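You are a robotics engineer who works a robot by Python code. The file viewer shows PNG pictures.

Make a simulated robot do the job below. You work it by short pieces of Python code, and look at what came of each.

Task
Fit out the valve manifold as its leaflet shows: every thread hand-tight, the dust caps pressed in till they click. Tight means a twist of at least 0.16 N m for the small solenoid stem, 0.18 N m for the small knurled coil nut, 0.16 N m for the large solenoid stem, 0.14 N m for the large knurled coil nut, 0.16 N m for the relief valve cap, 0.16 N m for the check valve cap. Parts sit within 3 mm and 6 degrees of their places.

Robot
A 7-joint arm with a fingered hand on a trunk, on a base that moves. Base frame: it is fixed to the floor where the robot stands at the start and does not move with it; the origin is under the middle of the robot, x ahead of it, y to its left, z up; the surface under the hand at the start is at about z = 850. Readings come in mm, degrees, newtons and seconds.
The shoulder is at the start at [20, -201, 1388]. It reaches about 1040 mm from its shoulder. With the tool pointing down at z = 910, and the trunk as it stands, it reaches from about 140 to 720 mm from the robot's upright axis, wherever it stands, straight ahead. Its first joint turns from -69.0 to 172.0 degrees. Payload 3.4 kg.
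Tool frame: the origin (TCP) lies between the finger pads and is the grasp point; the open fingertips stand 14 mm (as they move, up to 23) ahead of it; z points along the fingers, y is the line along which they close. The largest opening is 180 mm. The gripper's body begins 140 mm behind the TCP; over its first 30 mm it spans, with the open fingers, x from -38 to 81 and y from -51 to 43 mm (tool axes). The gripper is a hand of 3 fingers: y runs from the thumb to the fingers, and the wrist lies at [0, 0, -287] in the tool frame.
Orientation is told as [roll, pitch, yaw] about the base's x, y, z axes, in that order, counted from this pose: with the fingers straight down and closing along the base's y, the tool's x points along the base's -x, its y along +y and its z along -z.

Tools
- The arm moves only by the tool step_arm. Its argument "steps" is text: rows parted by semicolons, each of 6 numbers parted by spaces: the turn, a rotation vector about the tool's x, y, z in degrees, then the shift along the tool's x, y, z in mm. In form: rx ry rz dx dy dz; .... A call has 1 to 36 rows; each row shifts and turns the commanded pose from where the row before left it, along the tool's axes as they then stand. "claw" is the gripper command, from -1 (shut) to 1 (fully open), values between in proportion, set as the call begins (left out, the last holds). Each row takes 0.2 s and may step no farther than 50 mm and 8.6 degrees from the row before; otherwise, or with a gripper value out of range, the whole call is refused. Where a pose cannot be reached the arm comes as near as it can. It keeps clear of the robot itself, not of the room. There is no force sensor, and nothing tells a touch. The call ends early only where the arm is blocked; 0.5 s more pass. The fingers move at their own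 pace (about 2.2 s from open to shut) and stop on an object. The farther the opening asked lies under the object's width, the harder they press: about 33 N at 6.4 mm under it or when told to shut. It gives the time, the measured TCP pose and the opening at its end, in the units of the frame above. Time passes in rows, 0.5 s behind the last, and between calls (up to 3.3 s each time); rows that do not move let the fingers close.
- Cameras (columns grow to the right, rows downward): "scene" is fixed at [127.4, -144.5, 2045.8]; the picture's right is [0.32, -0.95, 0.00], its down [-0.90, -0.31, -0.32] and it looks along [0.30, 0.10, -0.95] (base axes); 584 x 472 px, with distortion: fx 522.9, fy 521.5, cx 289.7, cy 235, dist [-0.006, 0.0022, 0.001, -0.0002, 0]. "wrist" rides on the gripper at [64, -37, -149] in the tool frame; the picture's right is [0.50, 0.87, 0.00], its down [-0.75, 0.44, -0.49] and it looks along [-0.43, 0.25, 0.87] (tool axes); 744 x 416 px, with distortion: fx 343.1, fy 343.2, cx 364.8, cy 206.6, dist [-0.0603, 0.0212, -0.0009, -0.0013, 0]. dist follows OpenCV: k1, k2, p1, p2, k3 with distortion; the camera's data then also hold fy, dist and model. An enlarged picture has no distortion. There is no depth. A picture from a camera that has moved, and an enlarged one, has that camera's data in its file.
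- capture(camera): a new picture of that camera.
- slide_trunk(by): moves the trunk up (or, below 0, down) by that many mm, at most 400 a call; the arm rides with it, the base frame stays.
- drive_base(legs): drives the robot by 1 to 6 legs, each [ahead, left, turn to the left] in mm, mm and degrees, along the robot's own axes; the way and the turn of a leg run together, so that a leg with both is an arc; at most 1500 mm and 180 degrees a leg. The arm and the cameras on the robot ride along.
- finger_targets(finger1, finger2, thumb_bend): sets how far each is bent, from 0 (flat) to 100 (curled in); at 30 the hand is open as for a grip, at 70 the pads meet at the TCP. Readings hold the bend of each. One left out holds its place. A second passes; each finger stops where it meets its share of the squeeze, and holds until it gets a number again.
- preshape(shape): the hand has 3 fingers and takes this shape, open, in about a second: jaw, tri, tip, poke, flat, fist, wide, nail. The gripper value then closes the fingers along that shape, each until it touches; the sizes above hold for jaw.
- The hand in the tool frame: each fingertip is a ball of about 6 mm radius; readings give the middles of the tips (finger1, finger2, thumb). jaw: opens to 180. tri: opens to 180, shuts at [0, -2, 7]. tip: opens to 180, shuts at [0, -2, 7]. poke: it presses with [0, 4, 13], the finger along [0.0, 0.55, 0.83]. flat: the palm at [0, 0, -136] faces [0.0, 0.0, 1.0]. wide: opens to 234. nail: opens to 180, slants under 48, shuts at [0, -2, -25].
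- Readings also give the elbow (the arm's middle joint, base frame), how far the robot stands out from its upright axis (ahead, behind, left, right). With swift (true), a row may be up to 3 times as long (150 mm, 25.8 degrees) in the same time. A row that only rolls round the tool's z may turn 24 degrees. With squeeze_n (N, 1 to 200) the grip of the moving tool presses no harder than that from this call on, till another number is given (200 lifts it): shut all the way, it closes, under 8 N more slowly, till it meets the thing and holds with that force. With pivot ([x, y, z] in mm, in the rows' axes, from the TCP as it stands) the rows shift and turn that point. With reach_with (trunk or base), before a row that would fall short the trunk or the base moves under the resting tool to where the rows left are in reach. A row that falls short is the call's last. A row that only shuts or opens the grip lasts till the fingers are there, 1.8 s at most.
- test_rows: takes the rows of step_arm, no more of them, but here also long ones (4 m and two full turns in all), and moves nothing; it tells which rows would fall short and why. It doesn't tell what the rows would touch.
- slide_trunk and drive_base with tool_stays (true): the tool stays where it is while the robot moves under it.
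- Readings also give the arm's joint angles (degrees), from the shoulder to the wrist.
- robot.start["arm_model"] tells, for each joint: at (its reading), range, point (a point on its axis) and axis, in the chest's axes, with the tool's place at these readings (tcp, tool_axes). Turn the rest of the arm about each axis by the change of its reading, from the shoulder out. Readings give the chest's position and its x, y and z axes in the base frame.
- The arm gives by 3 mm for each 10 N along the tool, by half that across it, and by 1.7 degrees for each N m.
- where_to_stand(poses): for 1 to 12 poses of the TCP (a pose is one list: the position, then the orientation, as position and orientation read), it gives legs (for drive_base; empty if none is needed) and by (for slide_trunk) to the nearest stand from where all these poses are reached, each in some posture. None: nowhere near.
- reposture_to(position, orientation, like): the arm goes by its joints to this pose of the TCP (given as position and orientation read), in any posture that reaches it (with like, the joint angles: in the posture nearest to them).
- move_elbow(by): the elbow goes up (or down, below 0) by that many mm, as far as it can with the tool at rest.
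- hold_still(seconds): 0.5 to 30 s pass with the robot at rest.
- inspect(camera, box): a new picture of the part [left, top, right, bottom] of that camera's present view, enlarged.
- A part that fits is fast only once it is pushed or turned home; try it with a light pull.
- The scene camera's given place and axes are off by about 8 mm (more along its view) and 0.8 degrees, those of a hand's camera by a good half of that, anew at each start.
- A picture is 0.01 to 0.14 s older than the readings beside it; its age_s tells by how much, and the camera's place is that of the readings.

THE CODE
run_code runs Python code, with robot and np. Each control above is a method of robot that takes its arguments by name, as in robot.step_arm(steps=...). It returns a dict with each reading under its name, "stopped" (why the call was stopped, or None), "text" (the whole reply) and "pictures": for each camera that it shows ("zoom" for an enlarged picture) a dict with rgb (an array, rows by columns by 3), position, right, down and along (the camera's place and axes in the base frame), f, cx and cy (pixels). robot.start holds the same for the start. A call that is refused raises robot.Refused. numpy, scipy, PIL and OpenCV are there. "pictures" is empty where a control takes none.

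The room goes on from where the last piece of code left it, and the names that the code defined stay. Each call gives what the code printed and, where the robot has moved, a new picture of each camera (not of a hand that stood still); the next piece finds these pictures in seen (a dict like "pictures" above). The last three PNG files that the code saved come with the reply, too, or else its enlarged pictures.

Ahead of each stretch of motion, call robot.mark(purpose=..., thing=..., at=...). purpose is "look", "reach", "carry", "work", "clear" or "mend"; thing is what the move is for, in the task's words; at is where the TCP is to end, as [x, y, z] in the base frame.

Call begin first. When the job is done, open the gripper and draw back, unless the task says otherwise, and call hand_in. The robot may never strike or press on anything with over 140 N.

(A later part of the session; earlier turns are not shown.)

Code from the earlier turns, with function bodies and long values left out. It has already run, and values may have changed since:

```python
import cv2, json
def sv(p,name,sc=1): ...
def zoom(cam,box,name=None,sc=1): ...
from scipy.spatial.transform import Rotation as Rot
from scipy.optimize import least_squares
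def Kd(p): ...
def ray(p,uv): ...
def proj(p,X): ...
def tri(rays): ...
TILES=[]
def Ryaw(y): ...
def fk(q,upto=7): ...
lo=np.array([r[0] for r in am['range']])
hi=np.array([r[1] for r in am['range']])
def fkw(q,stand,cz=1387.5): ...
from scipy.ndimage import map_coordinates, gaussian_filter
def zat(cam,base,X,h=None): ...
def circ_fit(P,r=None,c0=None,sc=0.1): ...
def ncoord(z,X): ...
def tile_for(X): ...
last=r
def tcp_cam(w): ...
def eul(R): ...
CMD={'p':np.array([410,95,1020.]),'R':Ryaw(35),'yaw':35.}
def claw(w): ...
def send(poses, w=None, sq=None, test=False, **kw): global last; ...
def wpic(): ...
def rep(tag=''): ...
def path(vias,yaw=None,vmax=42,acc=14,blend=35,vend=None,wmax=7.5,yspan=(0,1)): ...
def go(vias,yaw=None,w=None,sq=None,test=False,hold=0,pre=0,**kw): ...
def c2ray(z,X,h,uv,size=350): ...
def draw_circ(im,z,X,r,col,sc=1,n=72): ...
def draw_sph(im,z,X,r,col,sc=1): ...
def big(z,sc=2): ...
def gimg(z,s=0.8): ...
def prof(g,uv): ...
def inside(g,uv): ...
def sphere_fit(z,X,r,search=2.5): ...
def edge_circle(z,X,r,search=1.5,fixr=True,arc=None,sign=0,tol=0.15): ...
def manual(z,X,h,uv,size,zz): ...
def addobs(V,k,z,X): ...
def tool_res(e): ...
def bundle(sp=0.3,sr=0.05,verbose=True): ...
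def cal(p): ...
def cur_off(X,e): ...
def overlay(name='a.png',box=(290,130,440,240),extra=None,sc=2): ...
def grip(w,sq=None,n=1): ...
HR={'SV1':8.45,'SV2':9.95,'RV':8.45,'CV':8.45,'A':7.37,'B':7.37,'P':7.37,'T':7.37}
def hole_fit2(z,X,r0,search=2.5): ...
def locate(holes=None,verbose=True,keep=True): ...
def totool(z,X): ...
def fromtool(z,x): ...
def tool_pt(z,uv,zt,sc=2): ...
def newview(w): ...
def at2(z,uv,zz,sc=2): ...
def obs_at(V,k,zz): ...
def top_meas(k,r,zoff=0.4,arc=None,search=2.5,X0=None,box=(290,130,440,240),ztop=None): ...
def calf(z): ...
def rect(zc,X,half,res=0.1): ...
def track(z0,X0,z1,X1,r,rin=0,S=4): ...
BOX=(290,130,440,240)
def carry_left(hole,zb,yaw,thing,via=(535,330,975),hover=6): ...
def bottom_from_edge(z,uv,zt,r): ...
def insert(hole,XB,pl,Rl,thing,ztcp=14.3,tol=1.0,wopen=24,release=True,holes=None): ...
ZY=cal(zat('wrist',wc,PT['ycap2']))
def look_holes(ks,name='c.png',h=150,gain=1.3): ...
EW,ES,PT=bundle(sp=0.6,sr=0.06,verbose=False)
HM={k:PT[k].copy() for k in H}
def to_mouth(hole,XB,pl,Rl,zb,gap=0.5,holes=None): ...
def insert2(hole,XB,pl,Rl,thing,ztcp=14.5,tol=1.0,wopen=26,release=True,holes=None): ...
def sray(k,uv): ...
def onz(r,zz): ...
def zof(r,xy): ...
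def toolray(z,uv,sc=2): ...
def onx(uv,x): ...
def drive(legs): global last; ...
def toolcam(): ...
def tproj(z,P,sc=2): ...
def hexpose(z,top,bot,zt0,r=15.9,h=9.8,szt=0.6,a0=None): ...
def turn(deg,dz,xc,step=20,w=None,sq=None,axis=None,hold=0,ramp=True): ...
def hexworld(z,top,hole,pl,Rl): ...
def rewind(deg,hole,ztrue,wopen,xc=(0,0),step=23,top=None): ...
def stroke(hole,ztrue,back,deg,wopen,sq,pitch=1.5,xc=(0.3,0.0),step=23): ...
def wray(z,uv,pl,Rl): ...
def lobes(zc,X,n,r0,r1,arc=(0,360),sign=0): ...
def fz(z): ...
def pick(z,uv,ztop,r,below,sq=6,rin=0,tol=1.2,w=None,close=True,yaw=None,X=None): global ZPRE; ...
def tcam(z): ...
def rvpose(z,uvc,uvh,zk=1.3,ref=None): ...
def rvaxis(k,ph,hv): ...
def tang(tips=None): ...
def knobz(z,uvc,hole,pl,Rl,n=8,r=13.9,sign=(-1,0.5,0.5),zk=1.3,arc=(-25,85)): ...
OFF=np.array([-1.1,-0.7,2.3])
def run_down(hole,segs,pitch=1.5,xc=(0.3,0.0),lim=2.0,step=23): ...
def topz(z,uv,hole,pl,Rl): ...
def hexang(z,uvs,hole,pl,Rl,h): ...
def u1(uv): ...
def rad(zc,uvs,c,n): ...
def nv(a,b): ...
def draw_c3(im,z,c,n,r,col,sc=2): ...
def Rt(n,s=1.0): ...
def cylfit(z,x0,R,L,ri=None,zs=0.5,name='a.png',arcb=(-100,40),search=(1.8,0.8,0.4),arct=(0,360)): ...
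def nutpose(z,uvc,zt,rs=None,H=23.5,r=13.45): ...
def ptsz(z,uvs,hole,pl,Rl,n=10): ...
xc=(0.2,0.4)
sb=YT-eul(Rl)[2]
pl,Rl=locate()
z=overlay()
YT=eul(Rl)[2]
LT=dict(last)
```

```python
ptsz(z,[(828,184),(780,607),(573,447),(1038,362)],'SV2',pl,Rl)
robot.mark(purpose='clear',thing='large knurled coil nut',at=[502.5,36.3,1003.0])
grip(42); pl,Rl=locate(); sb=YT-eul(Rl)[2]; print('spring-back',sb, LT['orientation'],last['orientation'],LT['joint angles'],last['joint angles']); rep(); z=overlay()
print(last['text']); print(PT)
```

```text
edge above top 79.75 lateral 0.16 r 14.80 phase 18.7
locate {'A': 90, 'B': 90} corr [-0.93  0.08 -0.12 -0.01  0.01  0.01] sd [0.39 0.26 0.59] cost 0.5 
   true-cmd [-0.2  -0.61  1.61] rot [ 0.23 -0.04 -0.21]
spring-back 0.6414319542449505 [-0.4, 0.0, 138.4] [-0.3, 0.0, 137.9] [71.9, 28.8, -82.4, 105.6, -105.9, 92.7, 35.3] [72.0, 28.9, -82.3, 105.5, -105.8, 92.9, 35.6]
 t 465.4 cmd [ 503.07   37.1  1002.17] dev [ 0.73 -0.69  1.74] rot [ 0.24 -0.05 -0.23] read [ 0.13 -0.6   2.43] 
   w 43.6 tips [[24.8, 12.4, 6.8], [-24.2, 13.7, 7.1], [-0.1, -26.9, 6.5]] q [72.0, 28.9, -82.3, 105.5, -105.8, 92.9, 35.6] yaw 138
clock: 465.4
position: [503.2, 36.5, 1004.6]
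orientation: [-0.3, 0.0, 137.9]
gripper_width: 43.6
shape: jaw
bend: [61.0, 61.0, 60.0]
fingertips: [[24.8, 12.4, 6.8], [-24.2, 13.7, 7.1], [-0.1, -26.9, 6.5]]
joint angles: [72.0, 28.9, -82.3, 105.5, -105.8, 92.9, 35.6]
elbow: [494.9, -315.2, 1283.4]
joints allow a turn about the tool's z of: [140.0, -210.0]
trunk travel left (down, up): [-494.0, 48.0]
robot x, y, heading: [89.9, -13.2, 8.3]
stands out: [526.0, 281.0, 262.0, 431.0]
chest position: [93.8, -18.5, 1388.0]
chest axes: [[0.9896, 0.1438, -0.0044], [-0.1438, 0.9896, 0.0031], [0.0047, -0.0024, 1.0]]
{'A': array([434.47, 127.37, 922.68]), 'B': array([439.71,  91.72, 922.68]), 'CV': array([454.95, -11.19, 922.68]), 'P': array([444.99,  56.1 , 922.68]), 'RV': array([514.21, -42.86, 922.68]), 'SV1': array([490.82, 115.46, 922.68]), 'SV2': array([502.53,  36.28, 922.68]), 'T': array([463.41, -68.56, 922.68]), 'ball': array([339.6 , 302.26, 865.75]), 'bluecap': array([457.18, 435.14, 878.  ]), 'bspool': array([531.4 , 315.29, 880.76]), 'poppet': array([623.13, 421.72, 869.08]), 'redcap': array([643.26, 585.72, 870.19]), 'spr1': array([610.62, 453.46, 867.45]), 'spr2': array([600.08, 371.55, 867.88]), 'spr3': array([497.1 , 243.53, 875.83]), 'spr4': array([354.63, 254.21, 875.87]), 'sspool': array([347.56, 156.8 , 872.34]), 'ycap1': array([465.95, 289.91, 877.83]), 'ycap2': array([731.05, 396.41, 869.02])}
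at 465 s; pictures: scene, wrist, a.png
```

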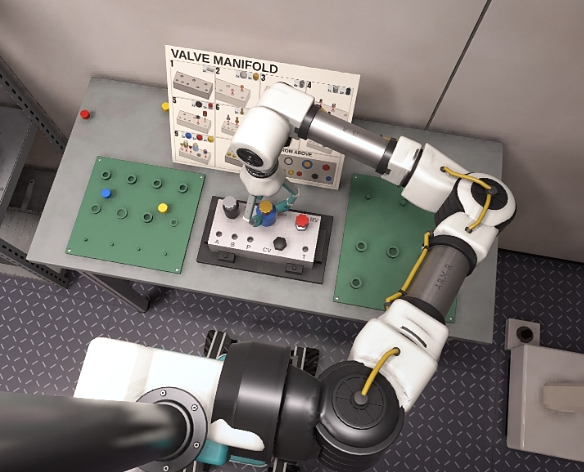

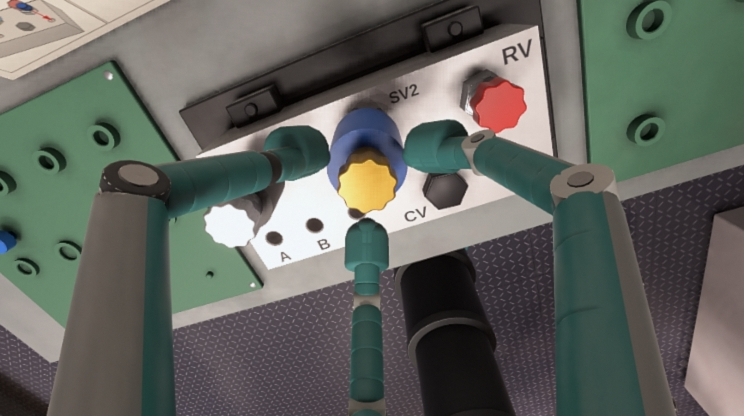

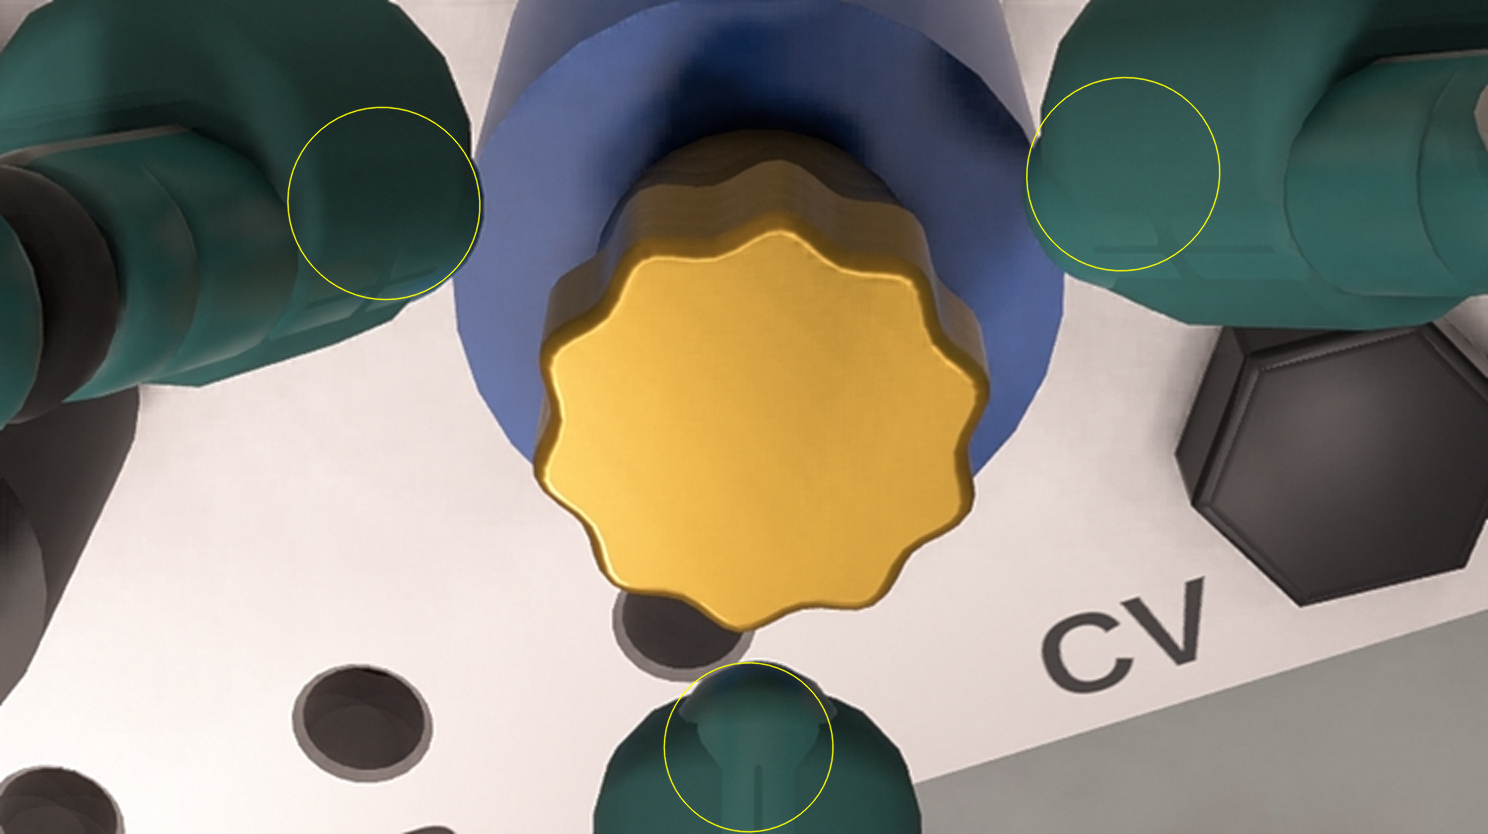

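```python
from scipy.spatial import ConvexHull
LV=np.array([[594.5,320.7,851],[657,-91,851],[786,351,851],[848,-60,851],[741,346,1116],[802,-70,1116]]); LH=ConvexHull(LV)
def dleaf(X):
    # distance from a point to the leaflet wedge
    from scipy.optimize import nnls
    A=np.vstack([LV.T-np.array(X)[:,None],np.ones(6)*1e4]); w_,_=nnls(A,np.r_[0,0,0,1e4]); return np.linalg.norm(LV.T@w_-X)
def follow(q,stand,p1,yaw0,yaw1,n=12):
    p0=fkw(q,stand)[0]; q=np.array(q,float)
    Rc=Rot.from_euler('z',stand[2],degrees=True).as_matrix(); o=np.array([stand[0],stand[1],1387.5])
    for a in np.linspace(0,1,n+1)[1:]:
        pc=Rc.T@(p0+(np.array(p1)-p0)*a-o); Rr=Rc.T@Ryaw(yaw0+(yaw1-yaw0)*a); q0=q.copy()
        def f(q):
            a_,B,P=fk(q); return np.r_[a_-pc,300*Rot.from_matrix(B@Rr.T).as_rotvec(),0.02*(q-q0)]
        s=least_squares(f,np.clip(q,lo+0.01,hi-0.01),bounds=(lo,hi)); q=s.x
    return q,np.linalg.norm(s.fun[:6])
def simseq(stand,seq,q,yaw):
    for name,p,y in seq:
        q,err=follow(q,stand,p,yaw,y); yaw=y; a,B,el,wr=fkw(q,stand)
        dl=min(dleaf(el+(wr-el)*u) for u in np.linspace(0,1,11))
        print('%-6s yaw %4d err %.1f'%(name,y,err),np.round(q),'elbow',np.round(el),'forearm-leaflet %.0f'%dl)
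qn=np.array(last['joint angles']); st0=(89.9,-13.2,8.3)
q1,_=follow(qn,st0,(490,70,1050),138,138); print(q1)
for stand in [(26,308,35),(40,290,28)]:
    print(stand); dy=stand[2]-8.3
    simseq(stand,[('ycap1',(466,290,880),160),('A',(434,127,937),145),('ycap2',(731,396,871),189),('B',(440,92,937),144),('red',(643,586,872),135),('P',(445,56,937),126),('blue',(457,435,880),150),('T',(463,-69,937),170)],q1,138+dy)
```

```text
[  75.19   25.22  -80.03  105.11 -101.89   96.49   38.32]
(26, 308, 35)
ycap1  yaw  160 err 0.0 [  58.   69.  -88.  114. -113.   70.   14.] elbow [ 469.  -41. 1302.] forearm-leaflet 269
A      yaw  145 err 0.0 [  56.   99.  -90.  127. -107.   60.   13.] elbow [ 353. -169. 1408.] forearm-leaflet 345
ycap2  yaw  189 err 0.0 [ 67.  42. -83.  52. -98.  72. -54.] elbow [ 518.  133. 1272.] forearm-leaflet 66
B      yaw  144 err 0.0 [  56.  104.  -92.  125. -105.   57.    7.] elbow [ 328. -181. 1425.] forearm-leaflet 345
red    yaw  135 err 0.0 [  68.   20.  -82.   43. -104.   75.   14.] elbow [ 495.  276. 1257.] forearm-leaflet 212
P      yaw  126 err 0.0 [  55.  108.  -93.  123. -102.   53.   17.] elbow [ 305. -190. 1442.] forearm-leaflet 345
blue   yaw  150 err 0.0 [  63.   47.  -88.  102. -112.   77.   33.] elbow [ 509.   94. 1262.] forearm-leaflet 273
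T      yaw  170 err 0.0 [  57.  118. -102.  110.  -88.   46.  -56.] elbow [ 243. -206. 1470.] forearm-leaflet 345
(40, 290, 28)
ycap1  yaw  160 err 0.0 [  60.   58.  -88.  111. -114.   74.   14.] elbow [ 470.  -50. 1277.] forearm-leaflet 269
A      yaw  145 err 0.0 [  59.   88.  -88.  127. -109.   68.   16.] elbow [ 362. -192. 1369.] forearm-leaflet 345
ycap2  yaw  189 err 0.0 [  68.   30.  -84.   46. -100.   73.  -55.] elbow [ 511.  135. 1265.] forearm-leaflet 66
B      yaw  144 err 0.0 [  58.   93.  -89.  126. -107.   64.   10.] elbow [ 335. -208. 1387.] forearm-leaflet 345
red    yaw  135 err 0.0 [  69.    6.  -81.   32. -106.   76.    9.] elbow [ 471.  288. 1256.] forearm-leaflet 222
P      yaw  126 err 0.0 [  57.   98.  -89.  124. -105.   61.   21.] elbow [ 310. -221. 1405.] forearm-leaflet 345
blue   yaw  150 err 0.0 [  63.   36.  -87.   98. -113.   80.   31.] elbow [ 501.   88. 1243.] forearm-leaflet 273
T      yaw  170 err 0.0 [ 58. 110. -96. 113. -94.  52. -49.] elbow [ 241. -242. 1443.] forearm-leaflet 345
at 465 s; pictures: none, as the robot has not moved
```

```python
p=CMD['p'].copy()
robot.mark(purpose='clear',thing='large knurled coil nut',at=[503.0,37.0,1045.0])
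go([(p[0],p[1],1042)],acc=10,vend=10)
robot.mark(purpose='reach',thing='yellow dust cap',at=[466.0,290.0,880.0])
drive([[59,325,26.7]]); rep()
```

```text
clock: 469.4
position: [369.8, 533.8, 1045.1]
orientation: [-0.1, 0.0, 165.2]
gripper_width: 43.5
shape: jaw
bend: [61.0, 61.0, 60.0]
fingertips: [[23.9, 13.2, 7.1], [-24.2, 13.7, 7.1], [-0.1, -26.9, 6.5]]
joint angles: [75.2, 28.6, -80.0, 106.6, -102.1, 96.3, 36.6]
elbow: [529.6, 218.2, 1301.4]
trunk travel left (down, up): [-494.0, 49.0]
robot x, y, heading: [24.3, 295.9, 35.5]
stands out: [527.0, 285.0, 256.0, 431.0]
chest position: [31.3, 297.2, 1387.7]
chest axes: [[0.8142, 0.5806, -0.0044], [-0.5806, 0.8142, 0.0028], [0.0052, 0.0002, 1.0]]
 t 469.4 cmd [ 370.95  533.49 1042.  ] dev [-0.95 -0.46  1.9 ] rot [ 0.1  -0.13 -0.21] read [-1.15  0.31  3.1 ] 
   w 43.5 tips [[23.9, 13.2, 7.1], [-24.2, 13.7, 7.1], [-0.1, -26.9, 6.5]] q [75.2, 28.6, -80.0, 106.6, -102.1, 96.3, 36.6] yaw 165.3
at 469 s; pictures: scene, wrist
```

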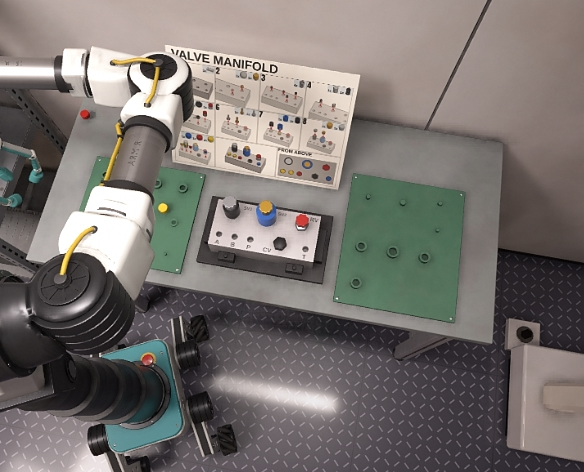

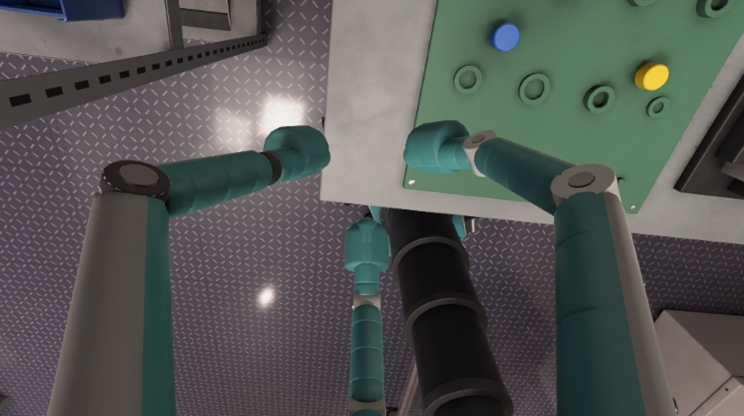

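```python
wc=cal(wpic()); ZC={k:cal(zat('wrist',wc,PT[k]-[0,0,5])) for k in ('ycap1','bluecap')}
ims=[]
for k in ZC:
    zc=ZC[k]; im=big(zc); f=edge_circle(zc,PT[k],11.5,search=2.0,fixr=False); print(k,f); draw_circ(im,zc,PT[k],11.5,(255,0,0),2); ims.append(im[:,300:1200])
sv(np.hstack(ims),'a.png'); print(type(ZY), ZY.keys() if isinstance(ZY,dict) else len(ZY))
try: sv(ZY,'b.png',2)
except Exception as e_: print(e_)
```

```text
ycap1 (array([466.14, 289.7 , 877.83]), np.float64(11.02366836094257), 1.0, 90)
bluecap (array([458.63, 435.23, 878.  ]), np.float64(11.388213870060177), 0.39473684210526316, 76)
<class 'dict'> dict_keys(['position', 'right', 'down', 'along', 'f', 'cx', 'cy', 'age_s', 'rgb'])
at 469 s; pictures: a.png, b.png
```

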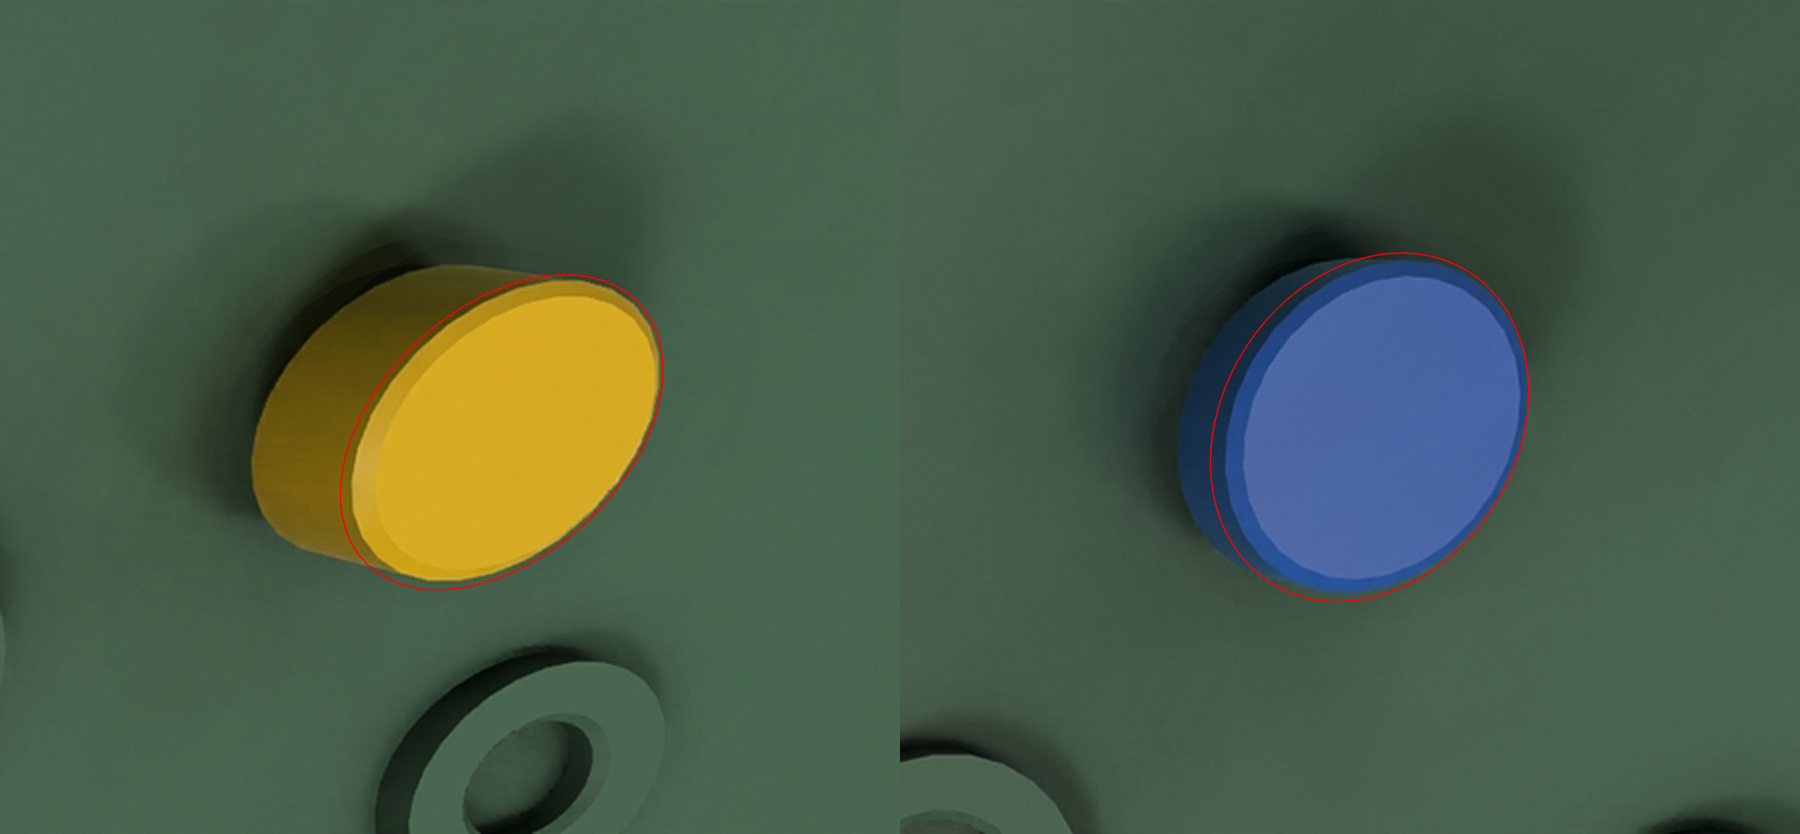

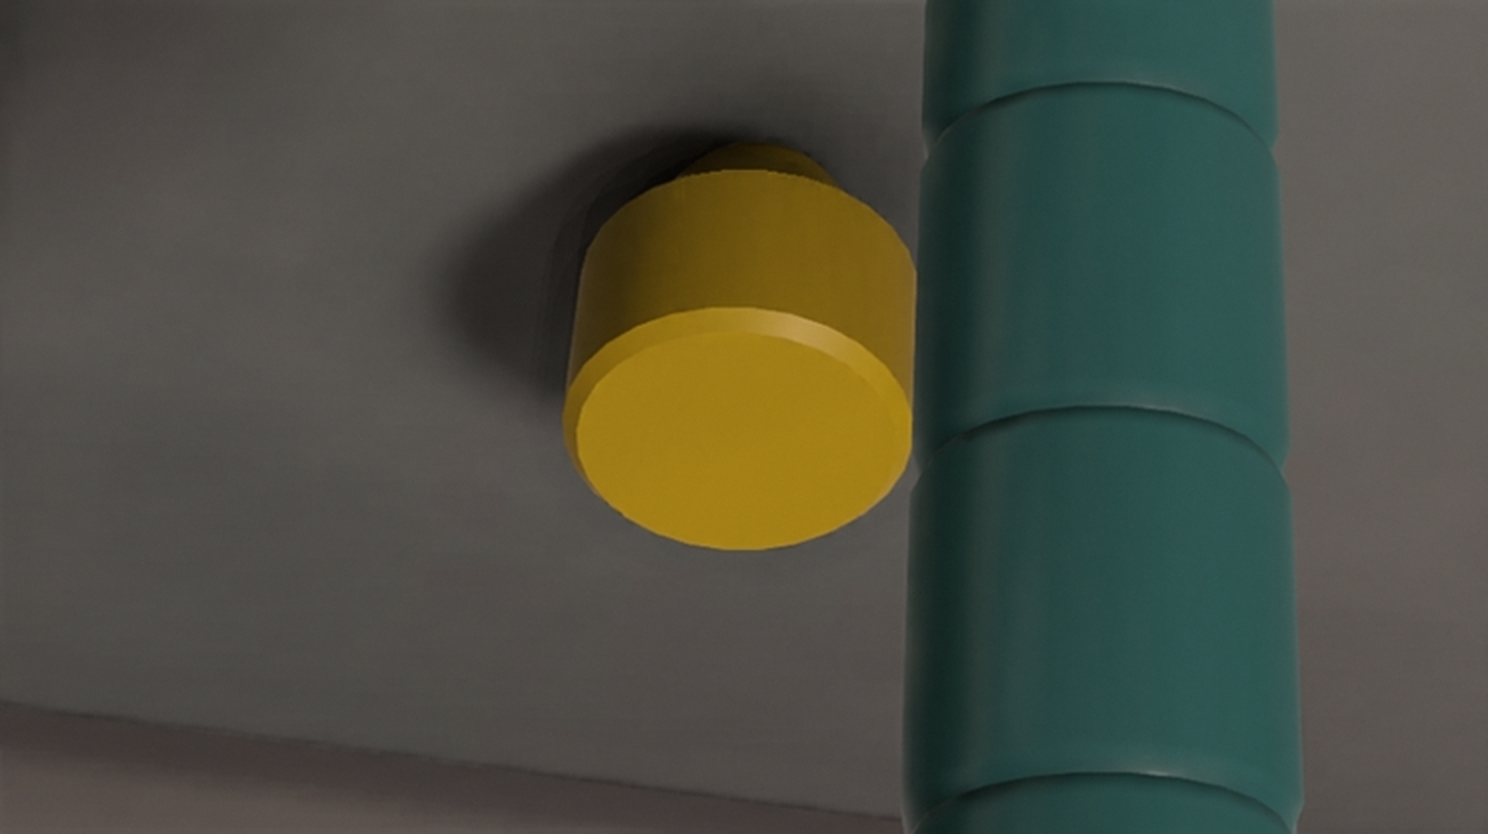

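```python
zy=ZY if 'tcp' in ZY else ZY
for zt_ in (869.7,870.7,871.7):
    P=np.array([at2(zy,uv,zt_) for uv in [(577,432),(740,331),(908,428),(745,548),(625,360),(860,360),(625,512),(860,512)]]); c_,r_,res=circ_fit(P[:,:2],None,P.mean(0)); out=[]
    for uv,rr in [((738,307),r_*1.1),((755,170),r_*1.1),((762,142),6.0),((762,142),5.0)]:
        ra=ray(zy,u1(uv)); zs_=np.arange(840,880,0.05); d=np.array([np.linalg.norm(onz(ra,q)[:2]-c_) for q in zs_]); i=np.argmin(np.abs(d-rr)+(np.gradient(d)<0)*100); out.append(zs_[i])
    print(zt_,c_,r_,np.round(out,1))
S=np.array([466.0,289.9,878.0]); OFF[:]=[-1.0,-0.6,2.0]
V=[(S[0]+1-6,S[1]+0.6+15,950),(S[0]+1,S[1]+0.6,935),(S[0]+1,S[1]+0.6,902)]
print(go(V,162,test=True,blend=30,vend=7))
go(V,162,w=36,blend=30,vend=7); rep(); z=overlay(box=(290,105,440,215))
```

```text
869.7 [732.33 396.05] 10.346017645251388 [869.3 858.3 850.9 849.9]
870.7 [731.16 395.75] 10.285013516028563 [870.3 859.4 852.  851.1]
871.7 [729.98 395.45] 10.224006740694975 [871.3 860.5 853.2 852.2]
every row is in reach
fingertips at the last pose, as now bent (base frame): [[484.0, 269.0, 898.0], [439.0, 284.0, 897.0], [474.0, 316.0, 898.0]]
 t 473.0 cmd [467.  290.5 902. ] dev [-0.92 -0.46  0.57] rot [ 0.12 -0.16 -0.17] read [-0.3  0.6  2. ] 
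   w 34.8 tips [[21.3, 12.1, 7.3], [-20.7, 12.2, 7.4], [-0.2, -24.1, 8.4]] q [59.8, 67.9, -85.9, 117.3, -112.0, 74.2, 15.8] yaw 162
at 473 s; pictures: scene, wrist, a.png
```

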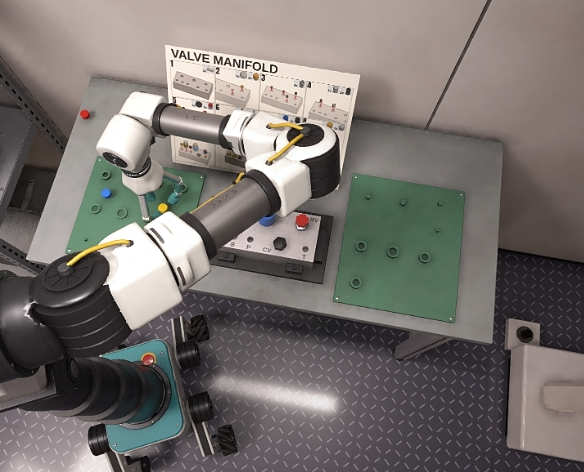

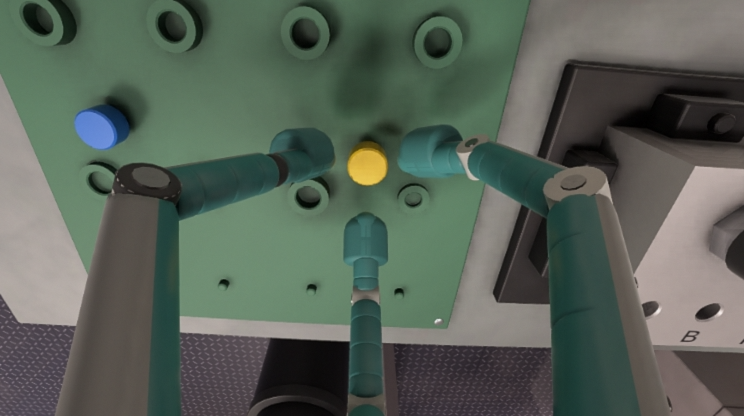

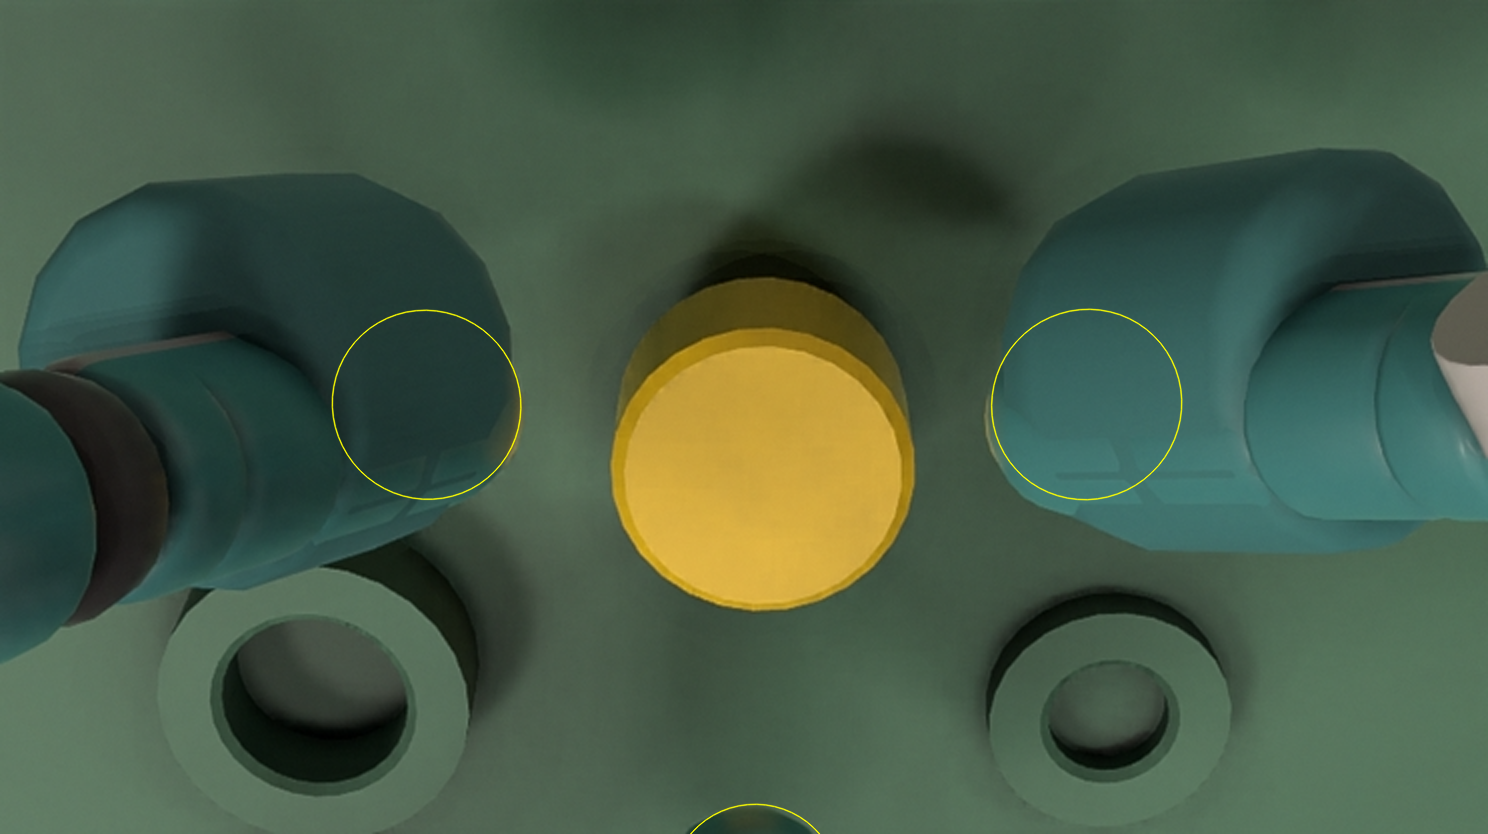

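```python
zc=calf(z); print(zc['tcp'])
f1=edge_circle(zc,at2(zc,(762,475),878),10.0,search=0.5,fixr=False); f2=edge_circle(ZC['ycap1'],PT['ycap1']+[0,0,0.5],10.0,search=0.6,fixr=False); print(f1,f2)
r1=(zc['position'],(f1[0]-zc['position'])/np.linalg.norm(f1[0]-zc['position'])); r2=(ZC['ycap1']['position'],(f2[0]-ZC['ycap1']['position'])/np.linalg.norm(f2[0]-ZC['ycap1']['position']))
print(tri([r1,r2]))
f3=edge_circle(zc,f1[0]-[0,0,1],11.0,search=0.45,fixr=False); print(f3)
for zz,pts in ((zc,[(762,277),(690,293),(840,298)]),(ZC['ycap1'],[(552,462),(600,345),(700,272)])):
    out=[]
    for uv in pts:
        ra=ray(zz,u1(uv)); c_=(f1 if zz is zc else f2)[0]; zs_=np.arange(850,880,0.05); d=np.array([np.linalg.norm(onz(ra,q)[:2]-c_[:2]) for q in zs_]); i=np.argmin(np.abs(d-f3[1])+(np.gradient(d)<0)*100); out.append(c_[2]-zs_[i])
    print(np.round(out,2))
```

```text
[466.08 290.04 903.52]
(array([465.91, 289.25, 878.  ]), np.float64(10.051900680046035), 1.0, 70) (array([466.22, 289.13, 878.33]), np.float64(10.089122088411388), 0.7142857142857143, 84)
(array([466.18, 289.32, 878.59]), [0.031122933506367533, 0.031122933506341953])
(array([465.86, 289.24, 877.  ]), np.float64(11.068766966248926), 0.9777777777777777, 90)
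[11.8  12.25 11.9 ]
[12.03 12.33 12.63]
at 473 s; pictures: none, as the robot has not moved
```

```python
CSETS=[(10.03,0,(0,360)),(11.03,1.0,(0,360)),(11.03,12.0,(-62,2))]
def capfit(z,x0,zs=0.7,name='a.png',search=(0.45,0.45,0.3),coarse=True):
    g=gimg(z,0.7); x=np.array(x0,float); z0=x[2]; o,Rc=toolcam()
    def ring(x,r,d,t):
        a=nv(x[3],x[4]); e1=np.cross([0,1,0],a); e1/=np.linalg.norm(e1); e2=np.cross(a,e1)
        return x[:3]+d*a+np.outer(r*np.cos(t),e1)+np.outer(r*np.sin(t),e2)
    if coarse:
        lg=np.log(g+15); G=np.sqrt((np.gradient(lg,axis=0)**2+np.gradient(lg,axis=1)**2).sum(2)); G=gaussian_filter(np.minimum(G,np.percentile(G,97)),1.0); best=(-1,None); t=np.radians(np.arange(0,360,6))
        for dx in np.arange(-3,3.01,0.15):
            for dy in np.arange(-3,3.01,0.15):
                xx=x+[dx,dy,0,0,0]; uv=(tproj(z,np.vstack([ring(xx,r,d,t) for r,d,_ in CSETS[:2]]))+0.5)/2-0.5
                sc=map_coordinates(G,[uv[:,1],uv[:,0]],order=1,mode='nearest').mean()
                if sc>best[0]: best=(sc,xx)
        x=best[1]
    for it,s0 in enumerate(search):
        obs=[]
        for r,d,arc in CSETS:
            s_=s0 if d<5 else (1.2,0.6,0.3)[it]
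            for t in np.radians(np.arange(*arc,4)):
                rr=np.arange(r-s_,r+s_,0.02); uv2=tproj(z,ring(x,rr,d,np.full(len(rr),t))); uv=(uv2+0.5)/2-0.5
                if not inside(g,uv): continue
                G=np.linalg.norm(np.gradient(np.log(prof(g,uv)+15),axis=0),axis=1); j=np.argmax(G)
                if 0<j<len(rr)-1: obs.append((r,d,uv[j]))
        U=np.array([q[2] for q in obs]); Vv=np.c_[(U[:,0]-z['cx'])/z['f'],(U[:,1]-z['cy'])/z['f'],np.ones(len(U))]@Rc.T
        rs=np.array([q[0] for q in obs]); ds=np.array([q[1] for q in obs])
        def f(x):
            a=nv(x[3],x[4]); C=x[:3]+np.outer(ds,a); X=o+Vv*(((C-o)@a)/(Vv@a))[:,None]
            return np.r_[(np.linalg.norm(X-C,axis=1)-rs)/0.07,(x[2]-z0)/zs,x[3:]/0.08]
        s=least_squares(f,x,loss='cauchy'); x=s.x
    im=big(z)
    for r,d,arc in CSETS: cv2.polylines(im,[np.round(tproj(z,ring(x,r,d,np.radians(np.linspace(arc[0],arc[1],90))))*16).astype(np.int32)],False,(255,0,255),1,cv2.LINE_AA,4)
    if name: sv(im,name)
    b=x[:3]+20*nv(x[3],x[4]); print('top',x[:3],'tilt deg',np.degrees(x[3:]),'bottom',b,'inliers %.2f of %d'%(np.mean(np.abs(s.fun)<2),len(obs))); return x,b
def pickcap(X,zc,zt=3.2,w=32,sq=4,yaw=None,tol=1.0,Rend=None):
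    dev=0.55*(zc['tcp']-CMD['p'])+0.45*OFF
    go([X+[0,0,zt]-dev],yaw,w=w,vmax=9,acc=5,vend=3)
    z=zoom('wrist',BOX); zc=calf(z); x0=zc['tR'].T@(X-zc['tcp']); x,b=capfit(z,np.r_[x0,0,0],name='b.png')
    e=x[:3]-[0,0.2,zt]
    if (np.hypot(*e[:2])>tol or abs(e[2])>1.1) and np.linalg.norm(e)<4:
        send([(CMD['p']+CMD['R']@(0.85*e),CMD['R'])]); z=zoom('wrist',BOX); zc=calf(z); x0=zc['tR'].T@(X-zc['tcp']); x,b=capfit(z,np.r_[x0,0,0],name='b.png'); e=x[:3]-[0,0.2,zt]
    if np.hypot(*e[:2])<1.4 and abs(e[2])<1.5:
        grip(0,sq); z=zoom('wrist',BOX); x,b=capfit(z,x)
    rep(); return x,b
print(BOX)
X=np.array([466.05,289.3,878.5]); xc_,bc=pickcap(X,zc)
```

```text
(290, 130, 440, 240)
top [0.61 0.32 2.76] tilt deg [-0.17  0.28] bottom [ 0.55  0.42 22.76] inliers 0.97 of 180
top [0.4  2.17 2.37] tilt deg [-0.02 -1.66] bottom [ 0.39  1.59 22.36] inliers 0.92 of 177
 t 475.7 cmd [467.01 289.82 879.96] dev [-1.36  0.34  1.83] rot [ 0.22 -0.12 -0.21] read [-1.31 -0.12  2.64] 
   w 18.0 tips [[13.8, 7.4, 7.5], [-12.7, 8.4, 7.2], [-0.2, -13.2, 6.1]] q [57.9, 66.8, -86.6, 115.4, -113.8, 72.1, 15.8] yaw 162
at 476 s; pictures: scene, wrist, b.png, a.png
```

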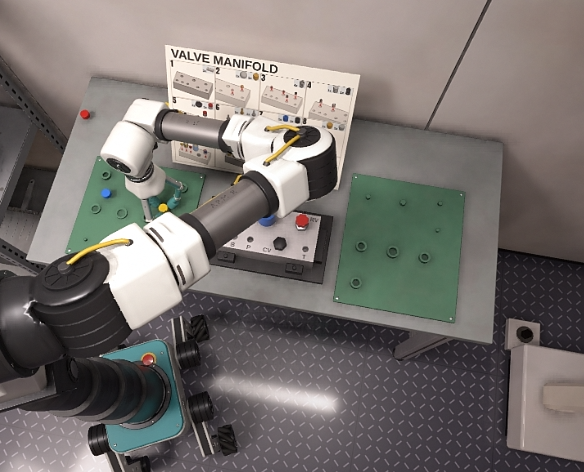

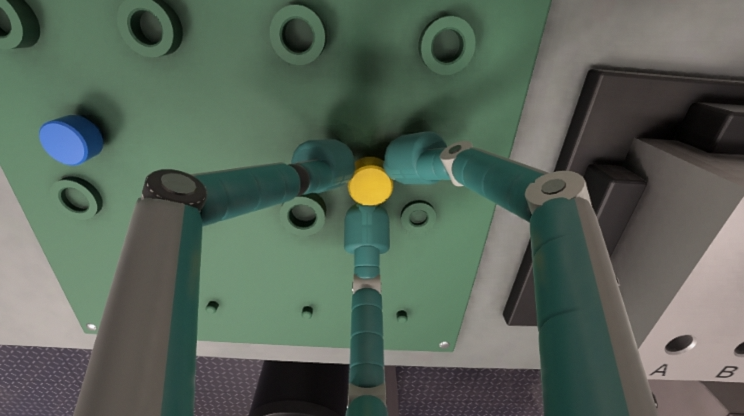

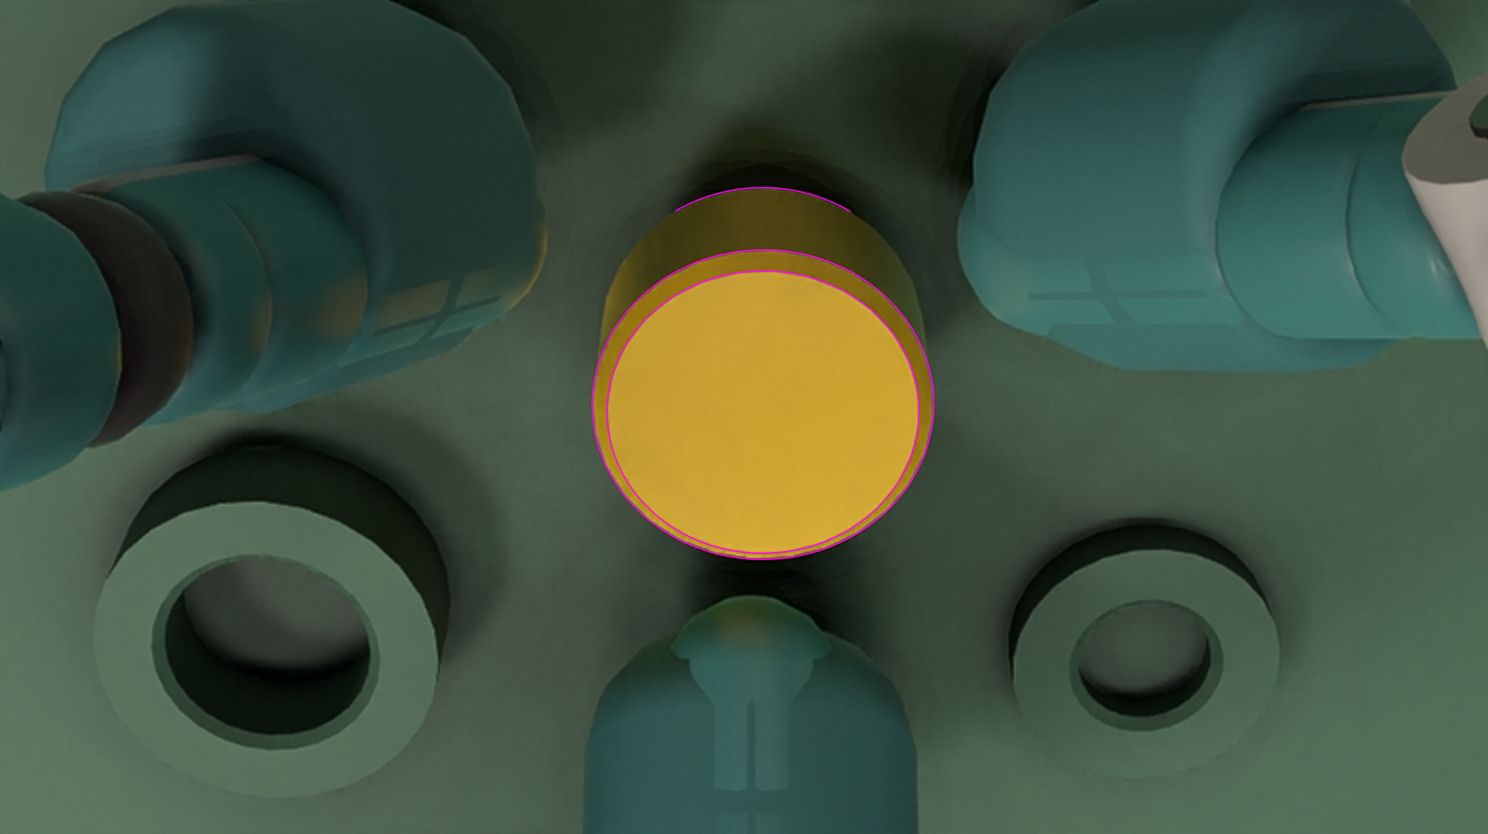

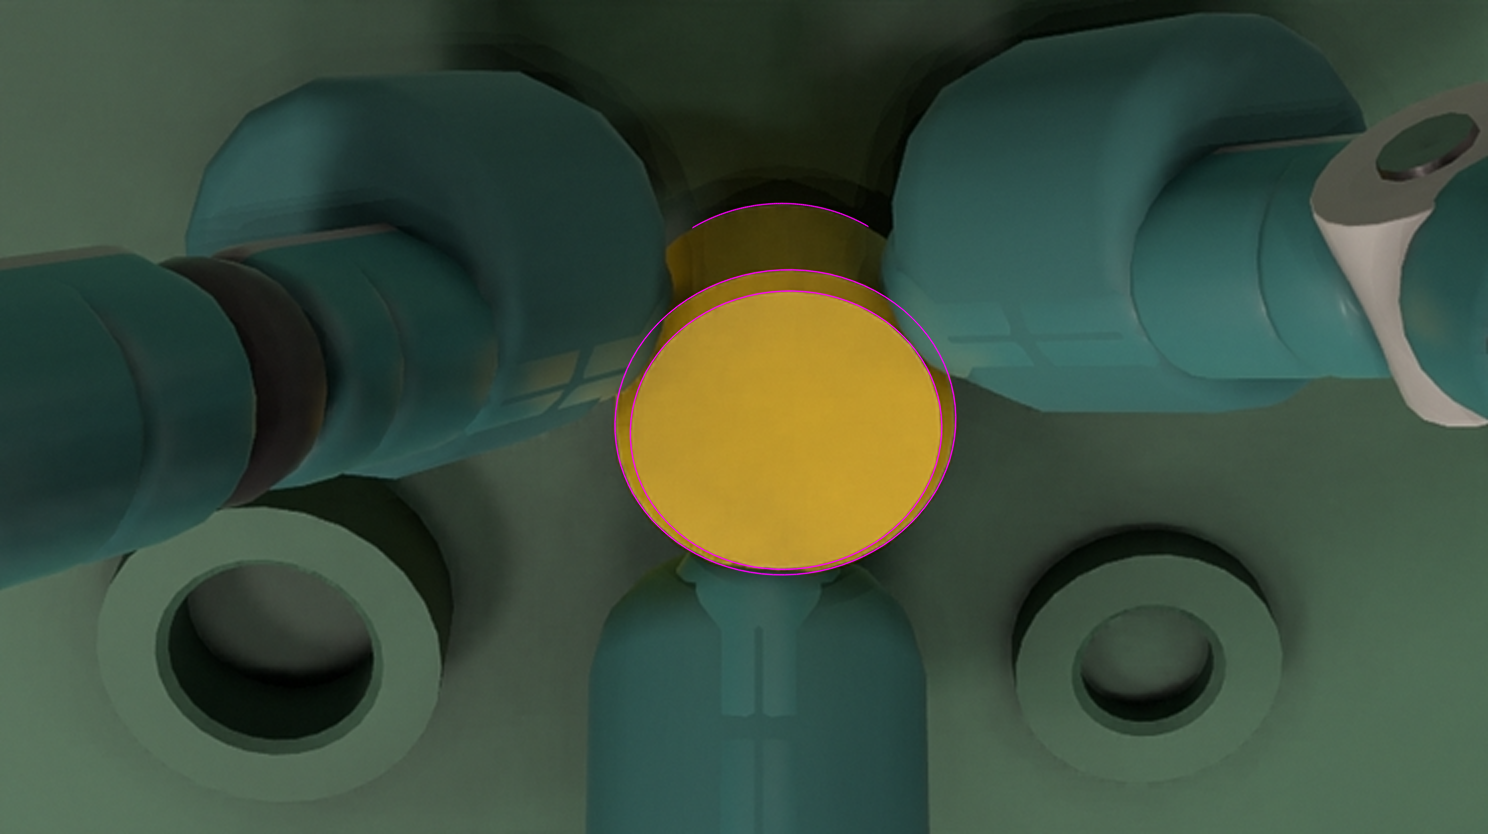

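```python
w_=wpic(); im=big(w_).copy(); o,Rc=toolcam(); K_,d_=Kd(w_)
def wpix(X,p,yaw):
    c_=(Ryaw(yaw).T@(X-p)-o)@Rc; return cv2.projectPoints(c_.reshape(1,1,3),np.zeros(3),np.zeros(3),K_,d_)[0].ravel()
for yaw,col in ((130,(255,0,0)),(145,(0,255,0)),(160,(0,0,255))):
    for k in 'ABPT':
        uv=wpix(HM[k],HM['A']+[0,0,24],yaw)*2; cv2.circle(im,tuple(int(v) for v in uv),22,col,2); cv2.putText(im,k,tuple(int(v) for v in uv-8),0,0.6,col,2)
for yaw,col in ((144,(255,255,0)),):
    for k in 'ABPT':
        uv=wpix(HM[k],HM['B']+[0,0,24],yaw)*2; cv2.circle(im,tuple(int(v) for v in uv),26,col,1)
sv(im,'a.png')
```

```text
at 476 s; pictures: a.png
```

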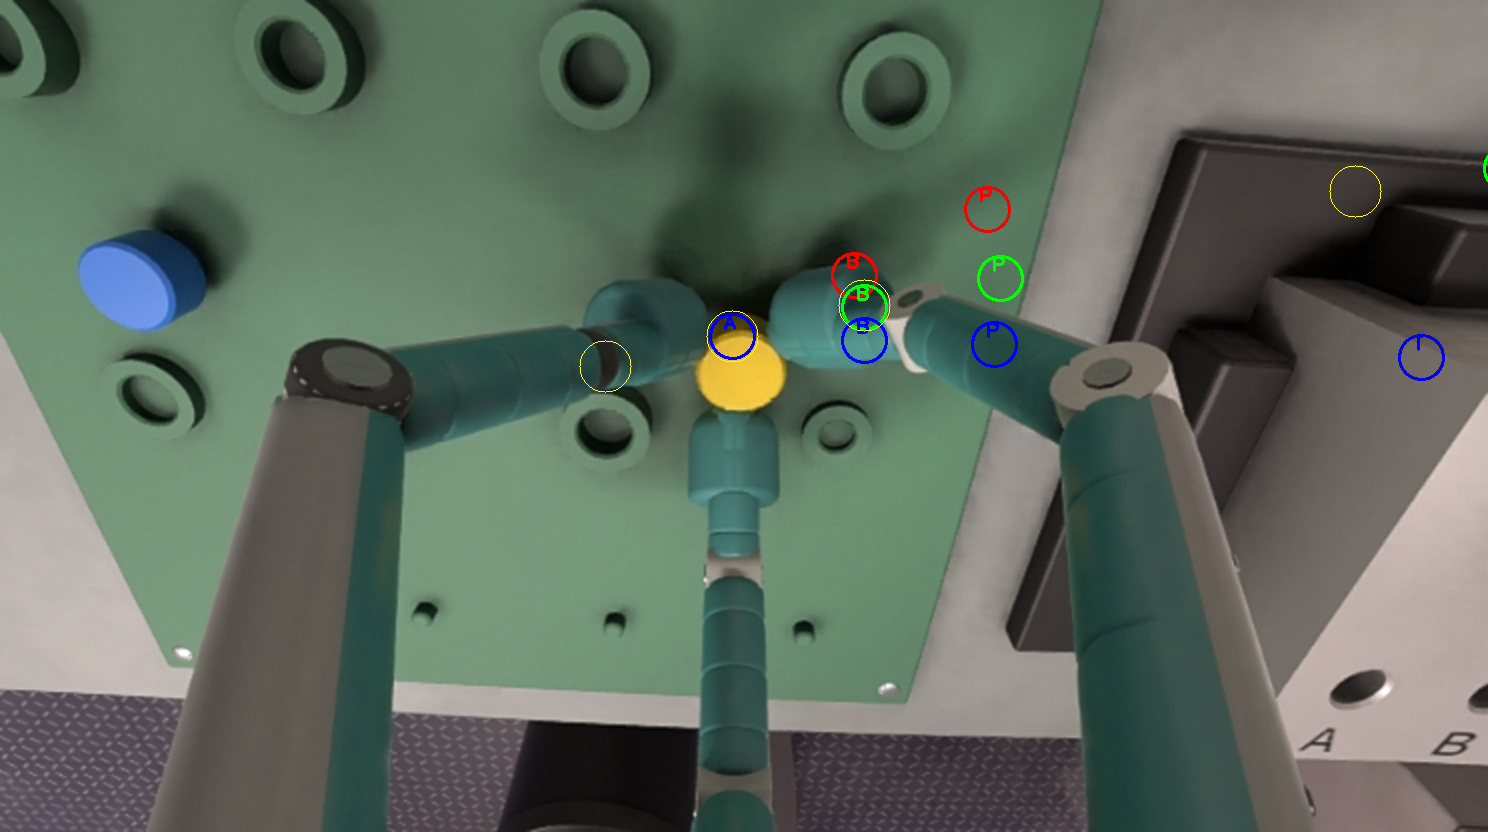

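```python
LET={}; ims=[]
u_=np.array([np.cos(np.radians(8.4)),np.sin(np.radians(8.4)),0])
guess={'A':HM['A']-17*u_,'B':HM['B']-17*u_,'P':HM['P']-17*u_,'T':HM['T']-17*u_}
for k,X in guess.items():
    best=None
    for tl in TILES:
        tc=cal(tl); uv=np.array([proj(tc,X),proj(tc,HM[k])]); H_,W_=tl['rgb'].shape[:2]; m=min(uv[:,0].min(),uv[:,1].min(),W_-uv[:,0].max(),H_-uv[:,1].max())
        if best is None or m>best[0]: best=(m,tc)
    tc=best[1]; f=hole_fit2(tc,HM[k],HR[k]); print(k,best[0],f and (f[0]-HM[k],f[1:]))
    I,_=rect(tc,X,22); ims.append(I[::-1]); LET[k]=(tc,f[0]-HM[k] if f else np.zeros(3))
sv(np.hstack(ims),'a.png')
```

```text
A 92.63409131048974 (array([ 0.02, -0.05,  0.  ]), (np.float64(7.387152037821215), 87, 12.007690424633633))
B 148.88699237740593 (array([ 0.03, -0.  ,  0.  ]), (np.float64(7.39120282790613), 90, 4.000403899362314))
P 132.11708125762368 (array([-0.01,  0.01,  0.  ]), (np.float64(7.394119235604272), 86, 16.001652948978133))
T 72.92956351219073 (array([-0.02,  0.01,  0.  ]), (np.float64(7.396810877836099), 86, 16.00147678985272))
at 476 s; pictures: a.png
```

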